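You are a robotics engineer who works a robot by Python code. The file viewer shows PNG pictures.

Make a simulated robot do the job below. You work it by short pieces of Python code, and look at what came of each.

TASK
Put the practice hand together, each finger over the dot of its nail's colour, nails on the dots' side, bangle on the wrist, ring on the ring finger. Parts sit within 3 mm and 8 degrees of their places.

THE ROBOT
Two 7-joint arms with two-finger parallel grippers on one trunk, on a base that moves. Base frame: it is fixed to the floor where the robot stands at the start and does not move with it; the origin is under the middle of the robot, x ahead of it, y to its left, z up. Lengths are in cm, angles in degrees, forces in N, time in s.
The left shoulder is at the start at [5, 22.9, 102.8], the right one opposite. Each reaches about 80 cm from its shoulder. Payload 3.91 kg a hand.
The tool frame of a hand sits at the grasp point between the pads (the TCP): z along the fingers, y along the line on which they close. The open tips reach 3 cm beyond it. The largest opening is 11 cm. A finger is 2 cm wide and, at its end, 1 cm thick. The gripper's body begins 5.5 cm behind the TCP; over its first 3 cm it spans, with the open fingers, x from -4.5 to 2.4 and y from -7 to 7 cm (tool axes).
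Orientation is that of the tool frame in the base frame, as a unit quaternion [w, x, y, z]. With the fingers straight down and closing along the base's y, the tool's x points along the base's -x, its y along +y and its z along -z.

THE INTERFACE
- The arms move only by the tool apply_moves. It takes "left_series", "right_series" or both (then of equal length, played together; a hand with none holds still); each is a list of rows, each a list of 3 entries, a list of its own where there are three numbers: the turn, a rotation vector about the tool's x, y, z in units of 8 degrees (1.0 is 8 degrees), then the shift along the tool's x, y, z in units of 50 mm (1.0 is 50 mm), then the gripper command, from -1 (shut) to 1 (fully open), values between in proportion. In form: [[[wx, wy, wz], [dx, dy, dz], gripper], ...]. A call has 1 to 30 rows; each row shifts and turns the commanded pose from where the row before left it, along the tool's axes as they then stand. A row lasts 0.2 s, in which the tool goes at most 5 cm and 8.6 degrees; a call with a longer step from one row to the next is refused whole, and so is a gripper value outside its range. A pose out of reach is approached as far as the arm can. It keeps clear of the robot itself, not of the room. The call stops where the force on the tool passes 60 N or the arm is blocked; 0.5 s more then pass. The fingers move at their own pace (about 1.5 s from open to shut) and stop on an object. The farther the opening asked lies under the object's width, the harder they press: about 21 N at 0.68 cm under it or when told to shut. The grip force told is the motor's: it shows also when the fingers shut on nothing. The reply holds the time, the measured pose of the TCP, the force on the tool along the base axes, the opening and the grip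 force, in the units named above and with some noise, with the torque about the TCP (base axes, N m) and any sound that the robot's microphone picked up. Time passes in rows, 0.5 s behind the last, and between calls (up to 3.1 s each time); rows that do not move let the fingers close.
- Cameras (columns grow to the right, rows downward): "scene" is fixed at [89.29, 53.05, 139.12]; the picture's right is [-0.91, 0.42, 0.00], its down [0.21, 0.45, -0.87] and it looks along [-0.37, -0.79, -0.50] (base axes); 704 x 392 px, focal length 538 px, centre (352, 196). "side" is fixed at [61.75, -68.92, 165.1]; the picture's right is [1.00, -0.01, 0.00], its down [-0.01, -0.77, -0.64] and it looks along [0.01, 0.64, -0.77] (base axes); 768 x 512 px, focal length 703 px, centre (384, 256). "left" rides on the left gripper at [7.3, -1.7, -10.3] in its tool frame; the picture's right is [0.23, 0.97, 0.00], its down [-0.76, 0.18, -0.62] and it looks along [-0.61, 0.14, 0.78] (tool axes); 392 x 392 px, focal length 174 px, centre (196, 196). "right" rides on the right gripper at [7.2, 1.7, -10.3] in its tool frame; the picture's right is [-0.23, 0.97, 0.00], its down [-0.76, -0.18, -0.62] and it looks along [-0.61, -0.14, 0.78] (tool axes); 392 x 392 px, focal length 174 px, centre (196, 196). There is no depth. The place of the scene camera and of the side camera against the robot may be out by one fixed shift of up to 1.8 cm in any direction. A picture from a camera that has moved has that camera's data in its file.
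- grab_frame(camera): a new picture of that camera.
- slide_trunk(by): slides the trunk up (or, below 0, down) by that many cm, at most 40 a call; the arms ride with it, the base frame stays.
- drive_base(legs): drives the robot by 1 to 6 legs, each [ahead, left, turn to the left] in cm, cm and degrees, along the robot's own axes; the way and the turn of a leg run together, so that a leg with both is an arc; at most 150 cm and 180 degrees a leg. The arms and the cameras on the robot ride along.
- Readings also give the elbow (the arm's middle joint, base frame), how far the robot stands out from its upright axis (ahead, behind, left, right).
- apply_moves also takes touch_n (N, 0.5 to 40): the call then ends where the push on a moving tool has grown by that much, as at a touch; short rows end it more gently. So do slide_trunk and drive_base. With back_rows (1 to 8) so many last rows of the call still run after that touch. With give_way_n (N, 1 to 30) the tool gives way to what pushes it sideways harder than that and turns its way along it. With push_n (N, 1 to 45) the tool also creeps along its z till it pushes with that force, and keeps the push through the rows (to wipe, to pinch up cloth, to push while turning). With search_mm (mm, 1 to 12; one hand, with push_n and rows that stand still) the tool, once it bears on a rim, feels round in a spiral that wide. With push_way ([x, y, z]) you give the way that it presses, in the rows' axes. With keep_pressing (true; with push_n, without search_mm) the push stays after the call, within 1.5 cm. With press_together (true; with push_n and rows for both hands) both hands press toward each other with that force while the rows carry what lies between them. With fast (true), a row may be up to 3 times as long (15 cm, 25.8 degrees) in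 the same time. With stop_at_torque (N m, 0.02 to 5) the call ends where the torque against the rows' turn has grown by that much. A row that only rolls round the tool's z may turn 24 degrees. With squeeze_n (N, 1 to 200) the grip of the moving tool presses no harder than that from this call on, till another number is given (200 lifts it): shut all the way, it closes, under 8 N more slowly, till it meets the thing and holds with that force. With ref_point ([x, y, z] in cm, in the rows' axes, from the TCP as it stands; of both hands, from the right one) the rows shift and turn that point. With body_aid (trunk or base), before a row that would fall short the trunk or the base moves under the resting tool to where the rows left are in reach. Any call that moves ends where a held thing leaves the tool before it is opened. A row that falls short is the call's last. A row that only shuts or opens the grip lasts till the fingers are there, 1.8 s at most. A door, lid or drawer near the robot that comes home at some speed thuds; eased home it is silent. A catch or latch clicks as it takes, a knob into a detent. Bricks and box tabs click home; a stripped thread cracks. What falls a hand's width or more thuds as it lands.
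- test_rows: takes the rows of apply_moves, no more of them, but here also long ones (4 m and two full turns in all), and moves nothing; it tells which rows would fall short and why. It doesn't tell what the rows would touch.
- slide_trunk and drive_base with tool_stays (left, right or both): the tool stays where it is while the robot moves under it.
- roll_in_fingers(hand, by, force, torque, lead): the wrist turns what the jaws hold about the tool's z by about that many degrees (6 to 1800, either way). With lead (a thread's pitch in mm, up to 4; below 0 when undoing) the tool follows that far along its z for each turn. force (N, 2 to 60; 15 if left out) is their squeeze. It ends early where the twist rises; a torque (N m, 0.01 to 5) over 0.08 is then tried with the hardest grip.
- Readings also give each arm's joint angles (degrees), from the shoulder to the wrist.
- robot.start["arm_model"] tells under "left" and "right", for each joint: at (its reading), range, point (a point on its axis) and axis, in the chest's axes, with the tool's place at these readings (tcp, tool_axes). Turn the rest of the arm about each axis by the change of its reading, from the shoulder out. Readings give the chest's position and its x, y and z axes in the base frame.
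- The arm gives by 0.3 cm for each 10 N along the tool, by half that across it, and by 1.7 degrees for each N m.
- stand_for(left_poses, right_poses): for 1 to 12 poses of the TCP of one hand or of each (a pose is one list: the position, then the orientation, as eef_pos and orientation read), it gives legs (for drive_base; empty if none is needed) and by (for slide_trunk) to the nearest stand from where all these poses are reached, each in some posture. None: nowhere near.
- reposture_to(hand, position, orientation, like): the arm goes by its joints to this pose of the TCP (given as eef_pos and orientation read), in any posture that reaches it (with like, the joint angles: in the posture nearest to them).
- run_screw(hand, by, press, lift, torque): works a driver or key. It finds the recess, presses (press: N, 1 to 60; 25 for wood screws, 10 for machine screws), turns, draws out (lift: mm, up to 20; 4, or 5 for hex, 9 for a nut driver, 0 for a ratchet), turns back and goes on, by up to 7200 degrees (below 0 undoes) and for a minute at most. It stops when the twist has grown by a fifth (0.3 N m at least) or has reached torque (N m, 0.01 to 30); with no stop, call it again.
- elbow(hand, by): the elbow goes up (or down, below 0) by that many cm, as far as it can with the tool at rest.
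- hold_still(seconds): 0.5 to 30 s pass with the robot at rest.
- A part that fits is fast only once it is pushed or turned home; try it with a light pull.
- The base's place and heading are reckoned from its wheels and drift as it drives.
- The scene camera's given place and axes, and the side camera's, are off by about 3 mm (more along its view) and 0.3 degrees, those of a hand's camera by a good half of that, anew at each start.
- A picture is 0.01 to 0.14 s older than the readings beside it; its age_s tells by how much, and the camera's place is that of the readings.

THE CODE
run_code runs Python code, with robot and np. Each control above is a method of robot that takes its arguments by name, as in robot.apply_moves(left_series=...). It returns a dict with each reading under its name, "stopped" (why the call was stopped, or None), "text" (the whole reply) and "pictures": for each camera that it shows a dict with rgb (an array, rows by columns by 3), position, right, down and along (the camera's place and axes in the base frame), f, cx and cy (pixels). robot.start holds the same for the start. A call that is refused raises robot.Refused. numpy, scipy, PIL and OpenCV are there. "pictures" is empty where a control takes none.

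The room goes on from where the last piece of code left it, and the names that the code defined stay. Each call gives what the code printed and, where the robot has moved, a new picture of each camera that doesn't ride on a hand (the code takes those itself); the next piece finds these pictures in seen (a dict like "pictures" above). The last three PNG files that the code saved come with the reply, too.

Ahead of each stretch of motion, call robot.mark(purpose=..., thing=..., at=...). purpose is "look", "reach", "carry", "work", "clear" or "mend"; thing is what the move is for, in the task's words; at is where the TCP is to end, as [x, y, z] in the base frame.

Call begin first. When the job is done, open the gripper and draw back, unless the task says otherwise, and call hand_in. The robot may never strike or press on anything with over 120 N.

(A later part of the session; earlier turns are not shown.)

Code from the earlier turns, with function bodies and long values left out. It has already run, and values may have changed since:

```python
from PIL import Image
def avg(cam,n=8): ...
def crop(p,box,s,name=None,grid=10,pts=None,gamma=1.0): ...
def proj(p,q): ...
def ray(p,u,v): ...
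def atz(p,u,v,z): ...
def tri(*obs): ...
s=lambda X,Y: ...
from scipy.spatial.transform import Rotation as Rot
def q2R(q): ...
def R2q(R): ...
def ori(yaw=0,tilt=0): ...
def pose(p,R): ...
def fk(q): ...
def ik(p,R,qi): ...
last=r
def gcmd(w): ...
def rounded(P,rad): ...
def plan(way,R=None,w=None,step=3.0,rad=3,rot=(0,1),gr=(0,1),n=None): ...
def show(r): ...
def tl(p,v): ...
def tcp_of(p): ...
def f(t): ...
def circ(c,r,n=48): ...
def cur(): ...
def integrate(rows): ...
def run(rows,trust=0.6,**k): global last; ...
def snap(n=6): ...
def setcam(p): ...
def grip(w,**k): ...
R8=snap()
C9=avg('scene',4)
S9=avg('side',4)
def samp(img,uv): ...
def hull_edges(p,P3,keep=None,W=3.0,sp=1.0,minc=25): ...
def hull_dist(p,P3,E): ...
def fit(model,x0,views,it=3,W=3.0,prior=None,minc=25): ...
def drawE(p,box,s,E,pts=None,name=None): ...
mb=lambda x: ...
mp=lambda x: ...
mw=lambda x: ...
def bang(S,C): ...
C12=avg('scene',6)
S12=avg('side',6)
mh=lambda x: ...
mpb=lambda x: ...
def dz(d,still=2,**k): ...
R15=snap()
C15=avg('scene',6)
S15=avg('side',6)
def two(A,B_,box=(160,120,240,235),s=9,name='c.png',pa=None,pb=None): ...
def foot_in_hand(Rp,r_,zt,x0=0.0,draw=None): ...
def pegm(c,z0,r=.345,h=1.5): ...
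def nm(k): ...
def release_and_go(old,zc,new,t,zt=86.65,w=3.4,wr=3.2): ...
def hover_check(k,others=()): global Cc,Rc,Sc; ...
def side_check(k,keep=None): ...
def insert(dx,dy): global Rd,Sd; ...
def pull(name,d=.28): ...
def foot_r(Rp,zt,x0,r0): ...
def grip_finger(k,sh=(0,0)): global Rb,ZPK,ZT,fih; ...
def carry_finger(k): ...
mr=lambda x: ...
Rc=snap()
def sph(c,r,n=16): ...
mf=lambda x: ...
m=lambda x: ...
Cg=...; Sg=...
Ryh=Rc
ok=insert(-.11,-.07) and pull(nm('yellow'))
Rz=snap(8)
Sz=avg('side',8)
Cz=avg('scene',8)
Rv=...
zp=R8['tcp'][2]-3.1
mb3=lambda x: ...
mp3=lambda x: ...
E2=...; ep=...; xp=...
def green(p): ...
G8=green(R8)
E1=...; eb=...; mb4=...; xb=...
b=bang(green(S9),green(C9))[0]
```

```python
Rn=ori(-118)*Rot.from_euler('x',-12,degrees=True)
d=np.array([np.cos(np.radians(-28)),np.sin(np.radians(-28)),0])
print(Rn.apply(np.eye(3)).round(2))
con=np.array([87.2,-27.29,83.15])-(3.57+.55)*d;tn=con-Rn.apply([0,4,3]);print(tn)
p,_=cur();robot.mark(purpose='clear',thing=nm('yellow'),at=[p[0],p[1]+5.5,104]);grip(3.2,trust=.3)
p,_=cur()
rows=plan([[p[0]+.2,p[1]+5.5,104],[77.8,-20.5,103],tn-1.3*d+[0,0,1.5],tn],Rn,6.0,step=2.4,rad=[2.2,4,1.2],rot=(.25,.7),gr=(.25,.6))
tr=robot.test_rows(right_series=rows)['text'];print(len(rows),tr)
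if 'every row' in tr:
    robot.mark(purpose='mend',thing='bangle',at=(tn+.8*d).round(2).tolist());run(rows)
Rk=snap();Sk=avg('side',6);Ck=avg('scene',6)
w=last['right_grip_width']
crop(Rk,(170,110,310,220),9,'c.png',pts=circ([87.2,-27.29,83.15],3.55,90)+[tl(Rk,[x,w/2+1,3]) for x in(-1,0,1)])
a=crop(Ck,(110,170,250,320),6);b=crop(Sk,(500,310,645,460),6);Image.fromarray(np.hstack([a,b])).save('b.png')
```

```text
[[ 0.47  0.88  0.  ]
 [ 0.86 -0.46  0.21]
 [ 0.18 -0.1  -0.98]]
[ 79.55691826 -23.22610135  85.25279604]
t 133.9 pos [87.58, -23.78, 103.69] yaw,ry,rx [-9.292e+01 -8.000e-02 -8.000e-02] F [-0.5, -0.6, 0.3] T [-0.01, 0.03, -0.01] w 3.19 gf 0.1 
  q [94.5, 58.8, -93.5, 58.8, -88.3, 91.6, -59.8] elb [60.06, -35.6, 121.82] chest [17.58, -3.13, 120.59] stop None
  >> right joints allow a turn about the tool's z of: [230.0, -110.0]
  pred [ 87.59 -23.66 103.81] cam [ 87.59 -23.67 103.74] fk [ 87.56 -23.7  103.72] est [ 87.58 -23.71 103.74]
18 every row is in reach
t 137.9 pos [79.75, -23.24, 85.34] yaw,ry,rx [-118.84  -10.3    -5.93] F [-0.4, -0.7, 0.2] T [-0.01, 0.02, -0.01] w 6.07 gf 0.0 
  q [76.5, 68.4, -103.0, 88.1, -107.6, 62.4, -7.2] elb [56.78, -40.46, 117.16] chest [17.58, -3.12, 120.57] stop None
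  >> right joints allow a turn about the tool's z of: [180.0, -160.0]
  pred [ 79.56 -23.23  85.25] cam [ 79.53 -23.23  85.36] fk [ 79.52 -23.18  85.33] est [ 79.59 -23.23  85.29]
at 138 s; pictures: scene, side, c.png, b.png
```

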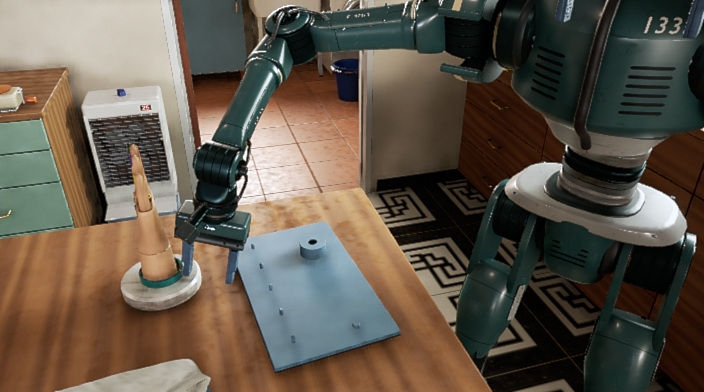

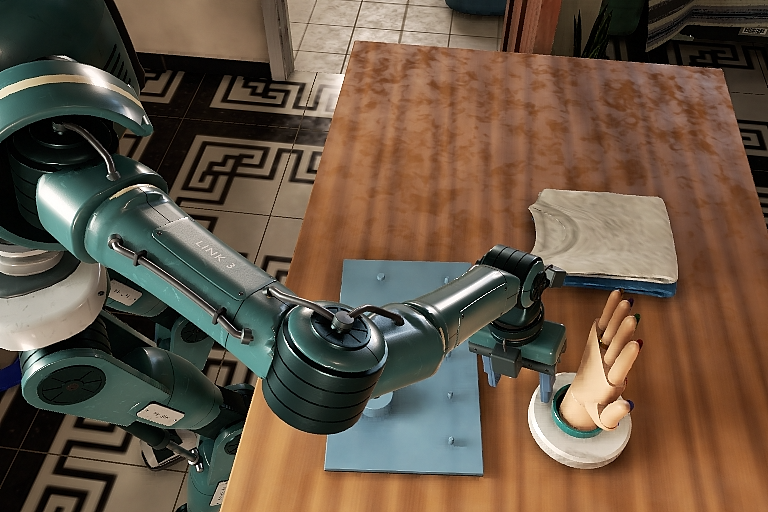

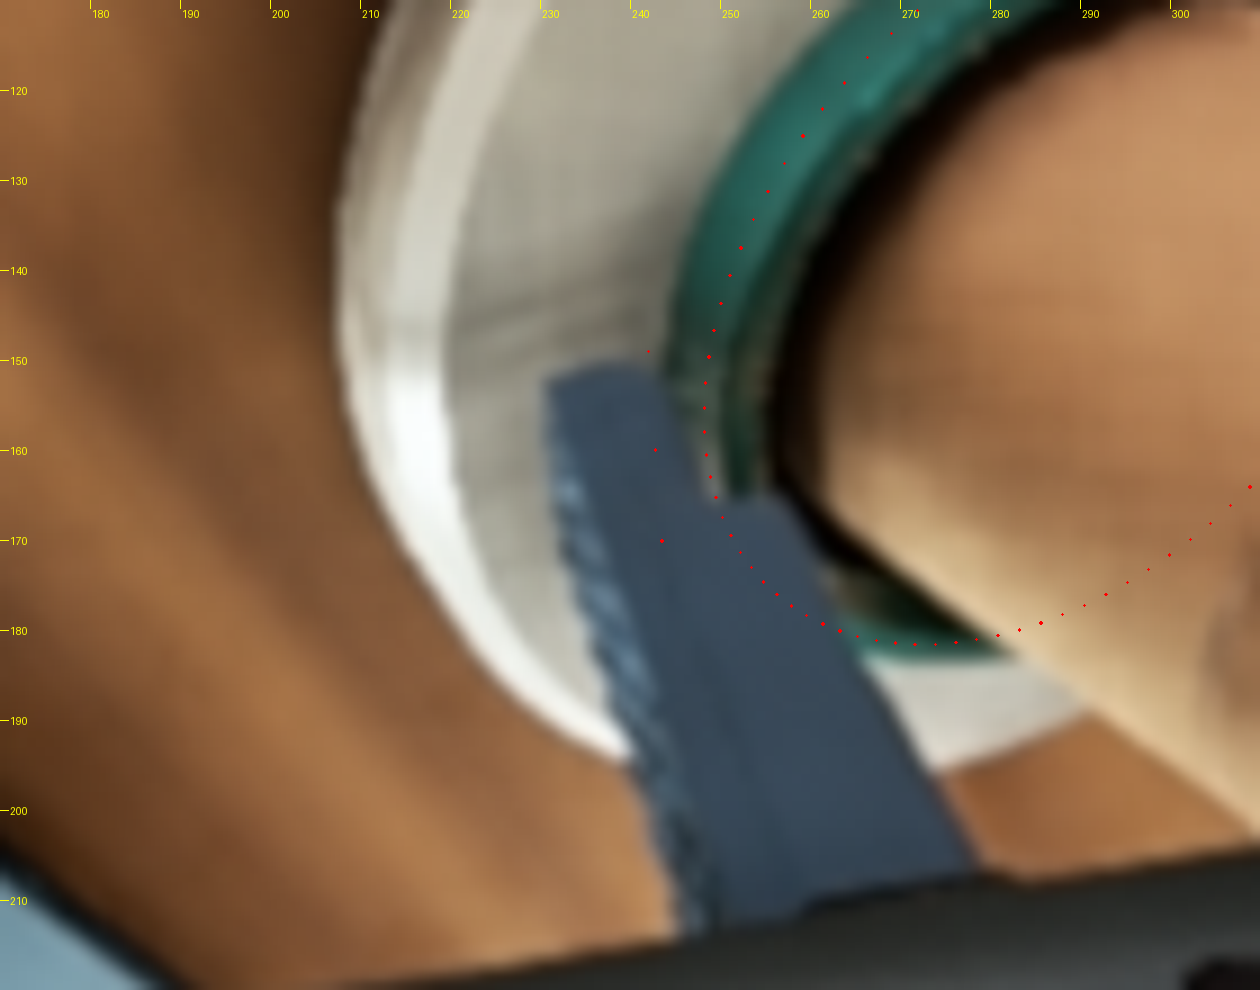

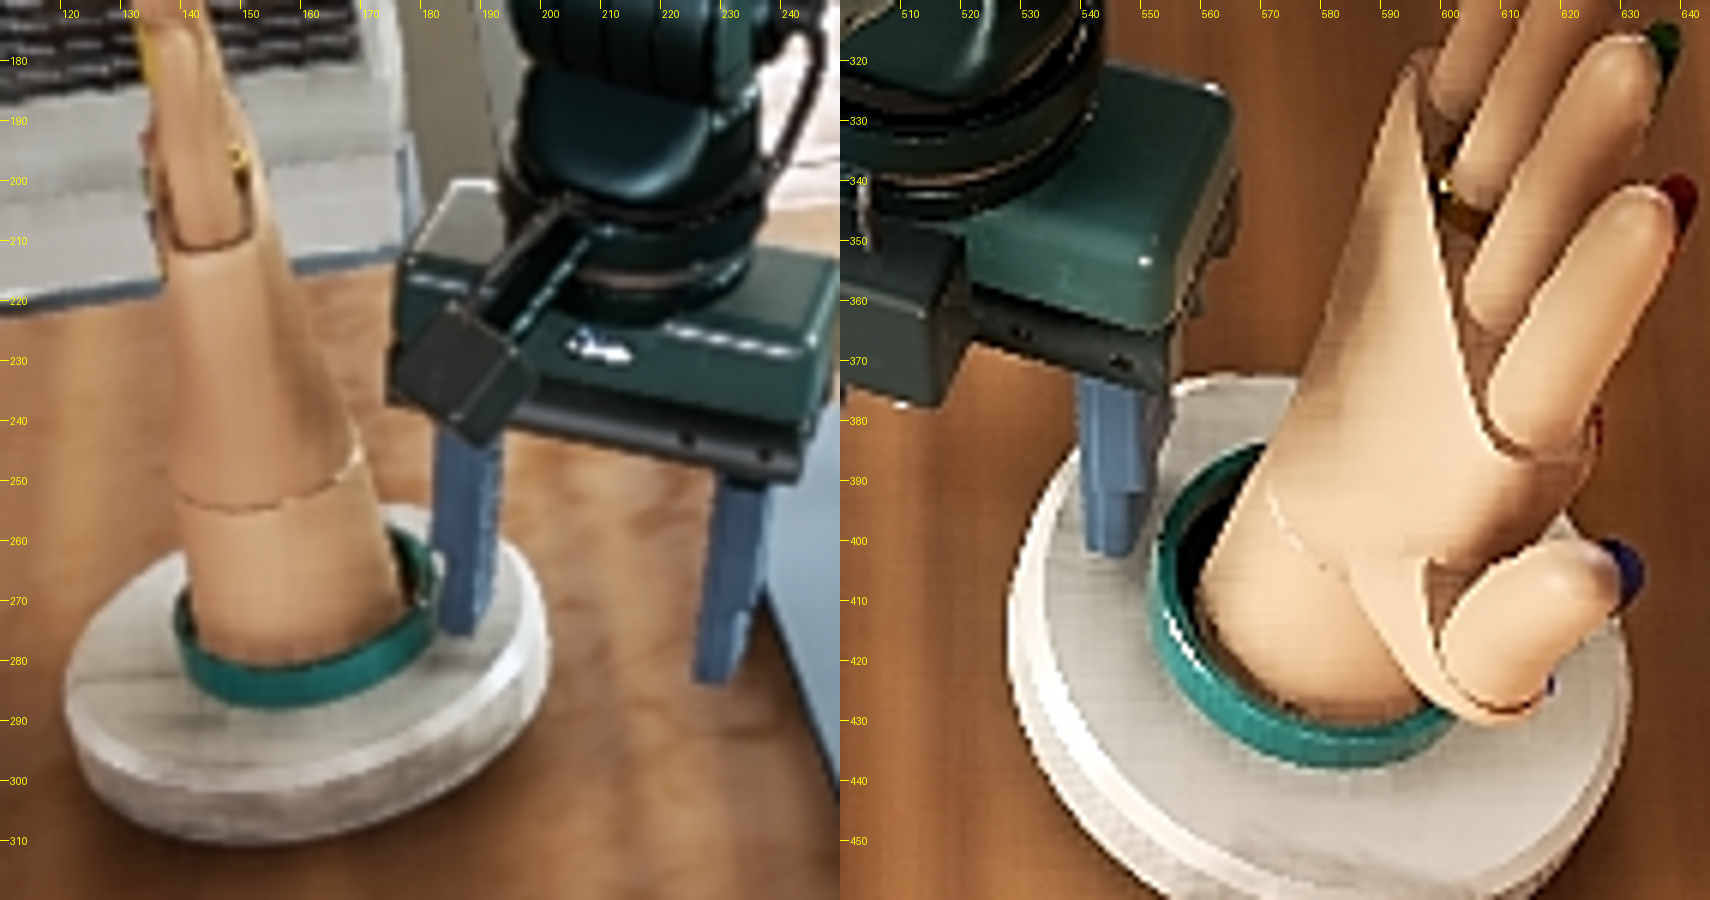

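```python
def bang2(S,C): return fit(mb,[87.8,-26.8,3.55,1.45],[(S,lambda q,n:not(q[0]>569 and q[1]<408) and not(q[0]<558 and q[1]<405)),(C,lambda q,n:not(139<q[0] and q[1]<270) and q[0]<178)],W=2.5,prior=lambda x:[(x[3]-1.46)*30,(x[2]-3.545)*60])
print('before',(bang2(Sk,Ck)[0][:2]-[87.9,-26.865]).round(2))
p,R=cur();run(plan([p+.7*d],R,n=5),touch_n=3)
Rk=snap();Sk=avg('side',6);Ck=avg('scene',6)
x,e,Es=bang2(Sk,Ck);print('after',(x[:2]-[87.9,-26.865]).round(2),e)
c0=circ([87.9,-26.865,81.55],3.545)+circ([87.9,-26.865,82.96],3.545)
a=drawE(Ck,(125,225,200,305),10,Es[1],c0);b=drawE(Sk,(535,370,625,450),10,Es[0],c0);Image.fromarray(np.hstack([a,b])).save('b.png')
```

```text
before [-0.24  0.14]
t 139.3 pos [80.19, -23.77, 85.29] yaw,ry,rx [-118.84  -10.3    -5.93] F [0.7, -0.6, -0.4] T [0.03, 0.01, 0.02] w 6.07 gf 0.0 
  q [76.3, 68.0, -102.8, 86.3, -106.9, 62.1, -8.6] elb [56.98, -40.09, 117.16] chest [17.58, -3.13, 120.57] stop None
  >> right joints allow a turn about the tool's z of: [180.0, -160.0]
  pred [ 80.21 -23.56  85.29] cam [ 80.23 -23.65  85.2 ] fk [ 80.12 -23.59  85.22] est [ 80.21 -23.62  85.27]
after [ 0.03 -0.01] 0.20244458471668736
at 139 s; pictures: scene, side, b.png
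```

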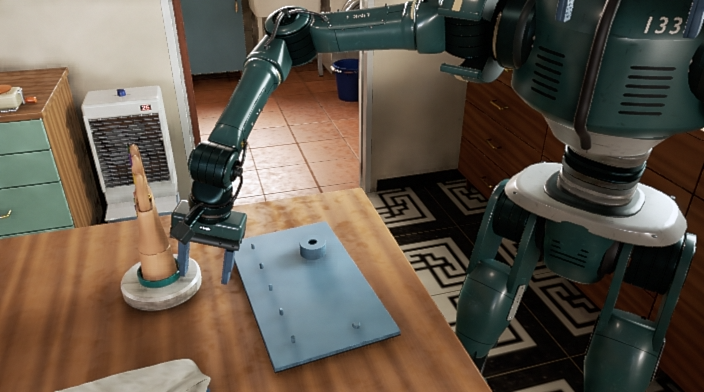

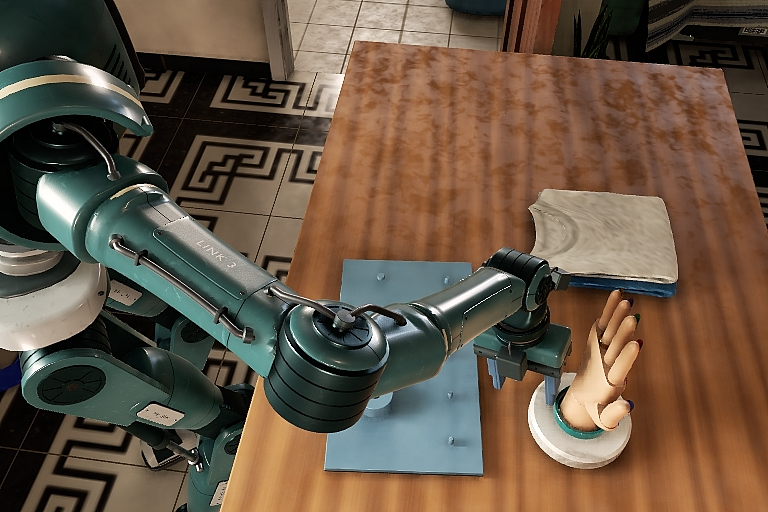

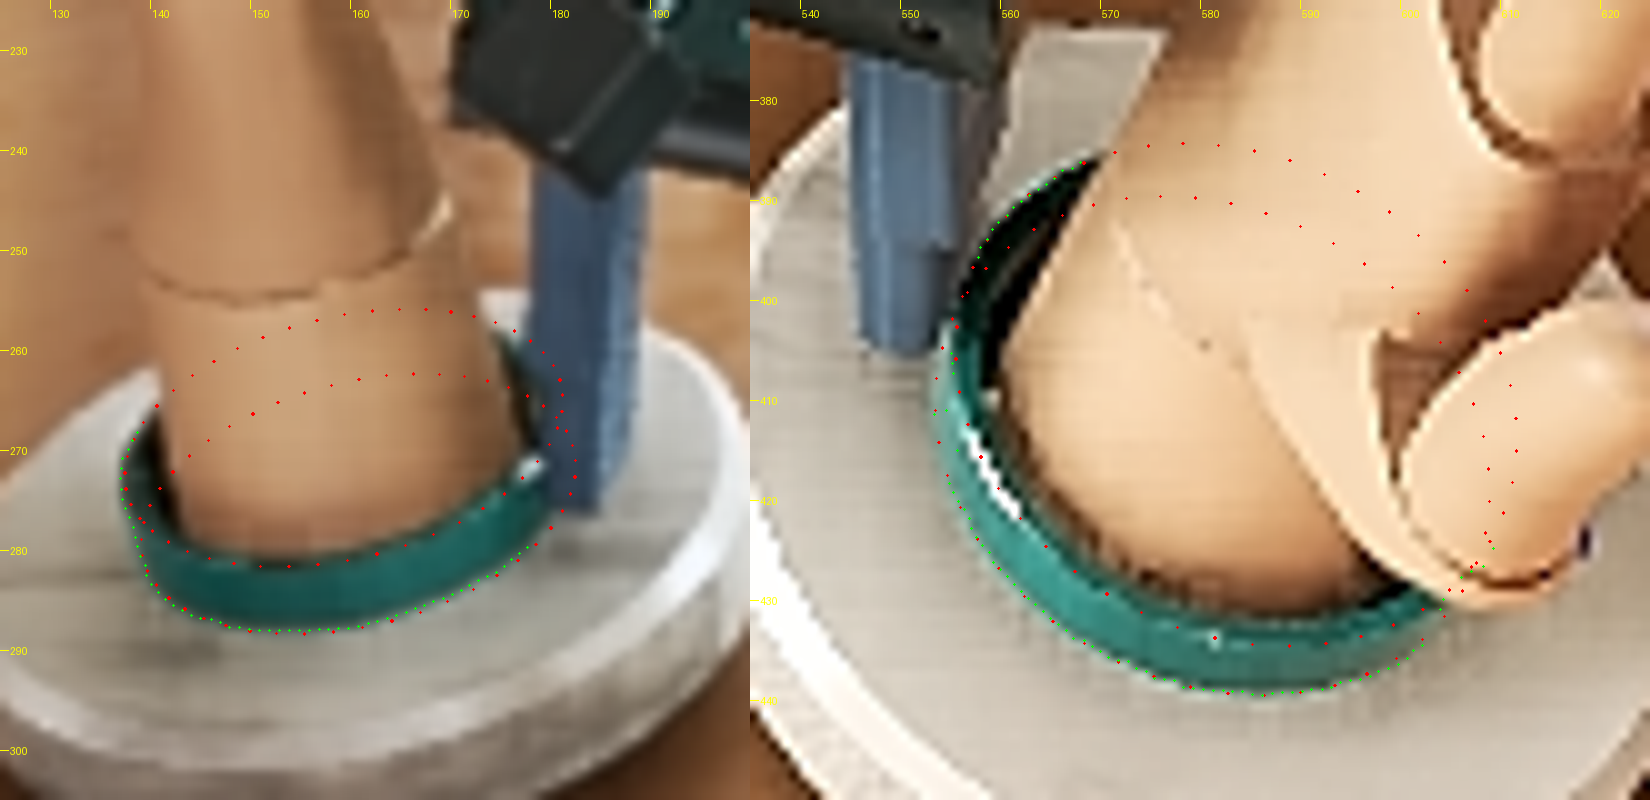

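```python
p,R=cur();robot.mark(purpose='clear',thing='practice hand',at=[66,-16,102])
run(plan([p-3*d+[0,0,1.5],[66,-16,102]],ori(-105),11,step=3,rad=2,rot=(.3,1),gr=(.3,.85)))
SF=avg('side',8);CF=avg('scene',8)
print('bangle off',(bang2(SF,CF)[0][:2]-[87.9,-26.865]).round(2))
print('plate',fit(mp,[87.9,-26.9,6.5],[(SF,lambda q,n:(n[1]<-.1 or abs(n[0])>.8) and q[0]<570 or q[1]>432 and n[0]>.7),(CF,lambda q,n:n[1]<.3 and not 138<q[0]<175)])[0].round(2))
a=crop(CF,(105,130,215,320),6);b=crop(SF,(520,282,660,472),6);Image.fromarray(np.hstack([a,b])).save('b.png')
Rr=Rot.from_euler('z',-3,degrees=True)
crop(R15,(155,48,198,94),18,'a.png',pts=[np.array([71.9,-4.6,z])+Rr.apply([.6,y,0]) for y in np.linspace(-.55,.55,9) for z in(88.2,89.3)])
```

```text
t 141.9 pos [65.93, -15.94, 102.0] yaw,ry,rx [-1.047e+02  1.600e-01  2.000e-02] F [-0.3, -0.5, -0.2] T [0.0, 0.01, -0.02] w 10.98 gf 0.1 
  q [92.9, 77.2, -92.8, 120.6, -89.3, 89.7, -4.5] elb [53.99, -43.49, 121.03] chest [17.65, -3.14, 120.75] stop None
  >> right joints allow a turn about the tool's z of: [170.0, -160.0]
  pred [ 66. -16. 102.] cam [ 65.88 -15.93 102.01] fk [ 65.88 -15.89 101.96] est [ 65.96 -15.97 102.  ]
bangle off [ 0.04 -0.03]
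plate [ 87.89 -26.88   6.52]
at 142 s; pictures: scene, side, b.png, a.png
```

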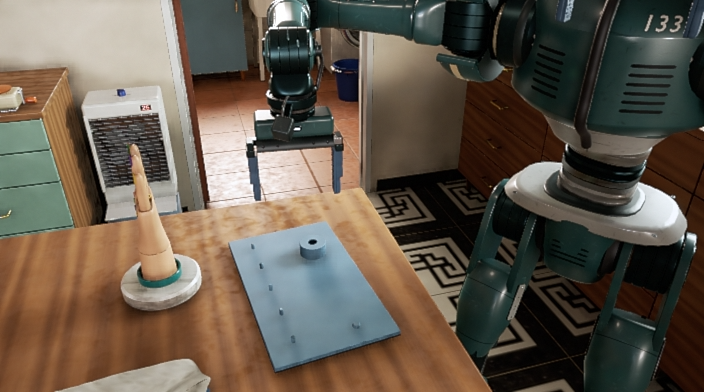

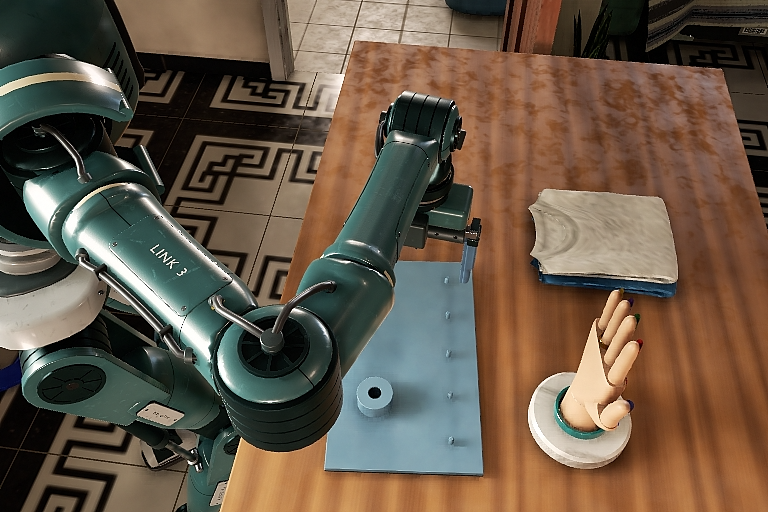

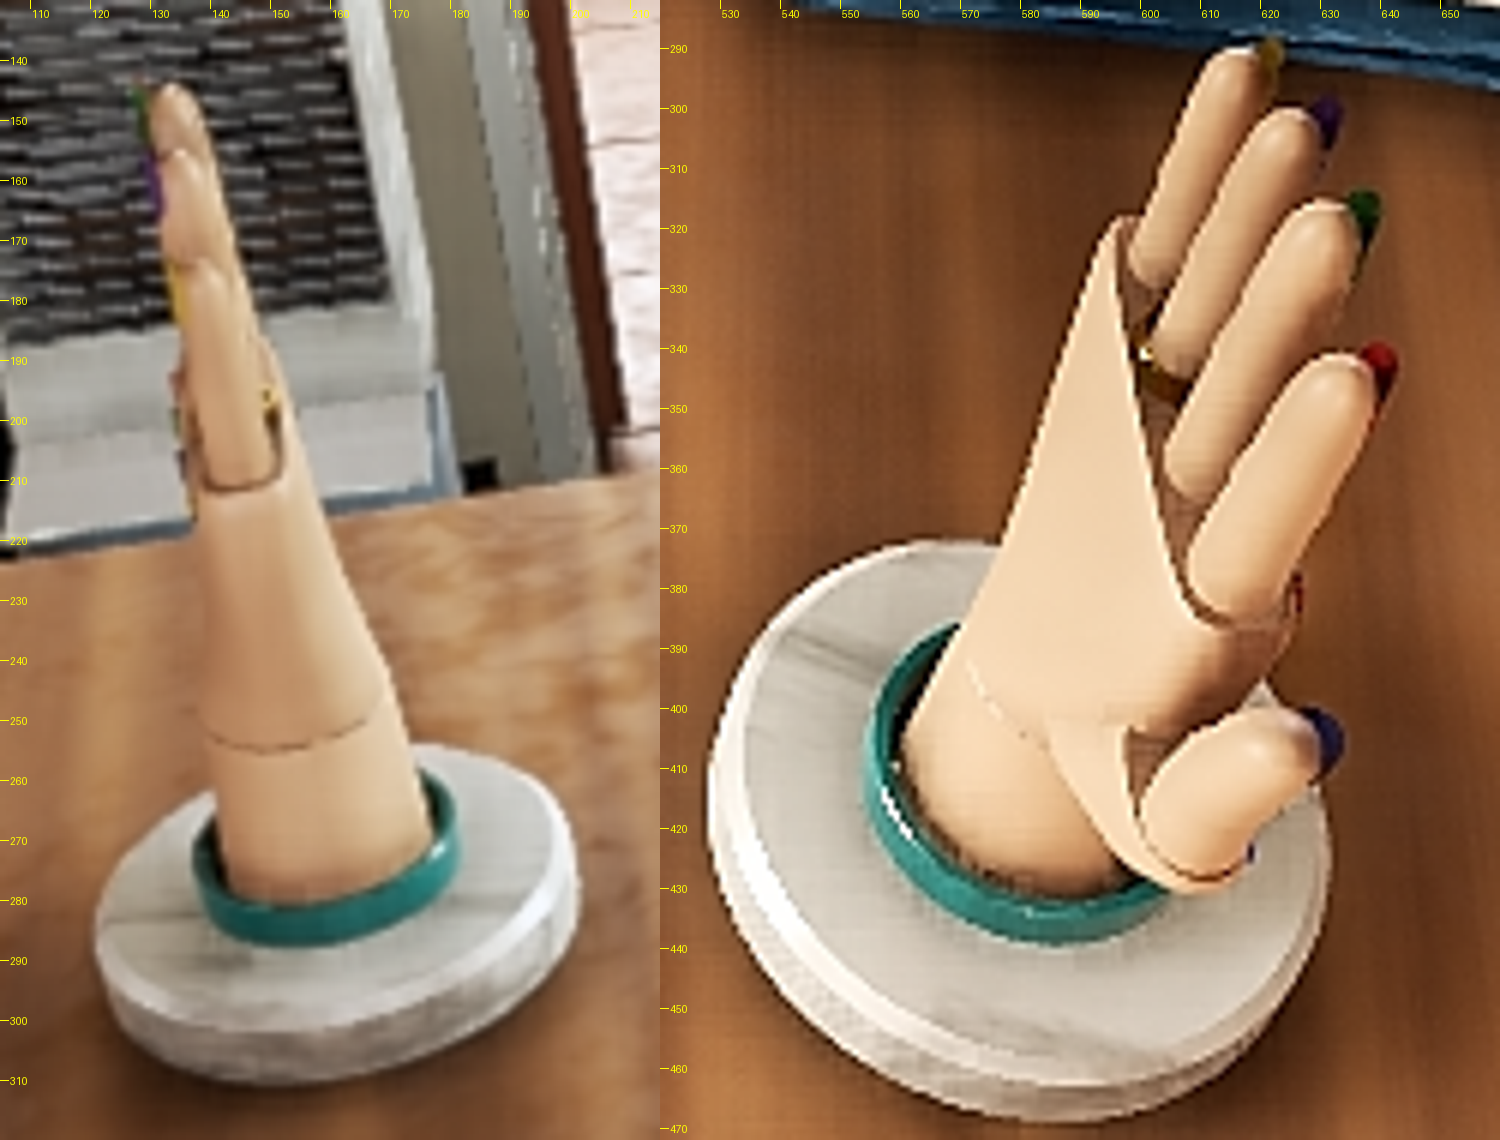

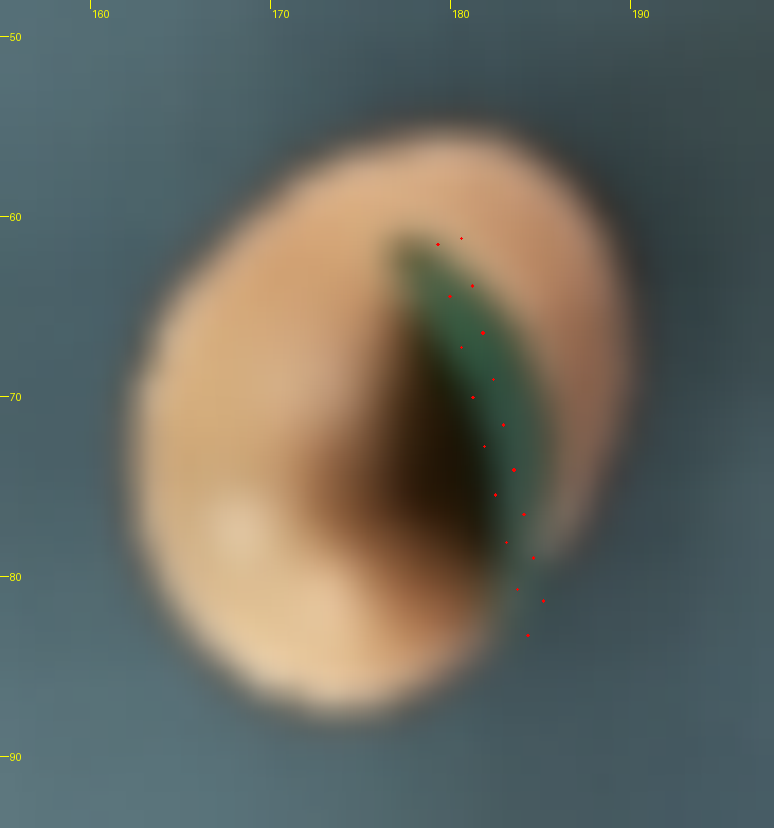

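Request:
hand_in()

```text
Handed in.
```

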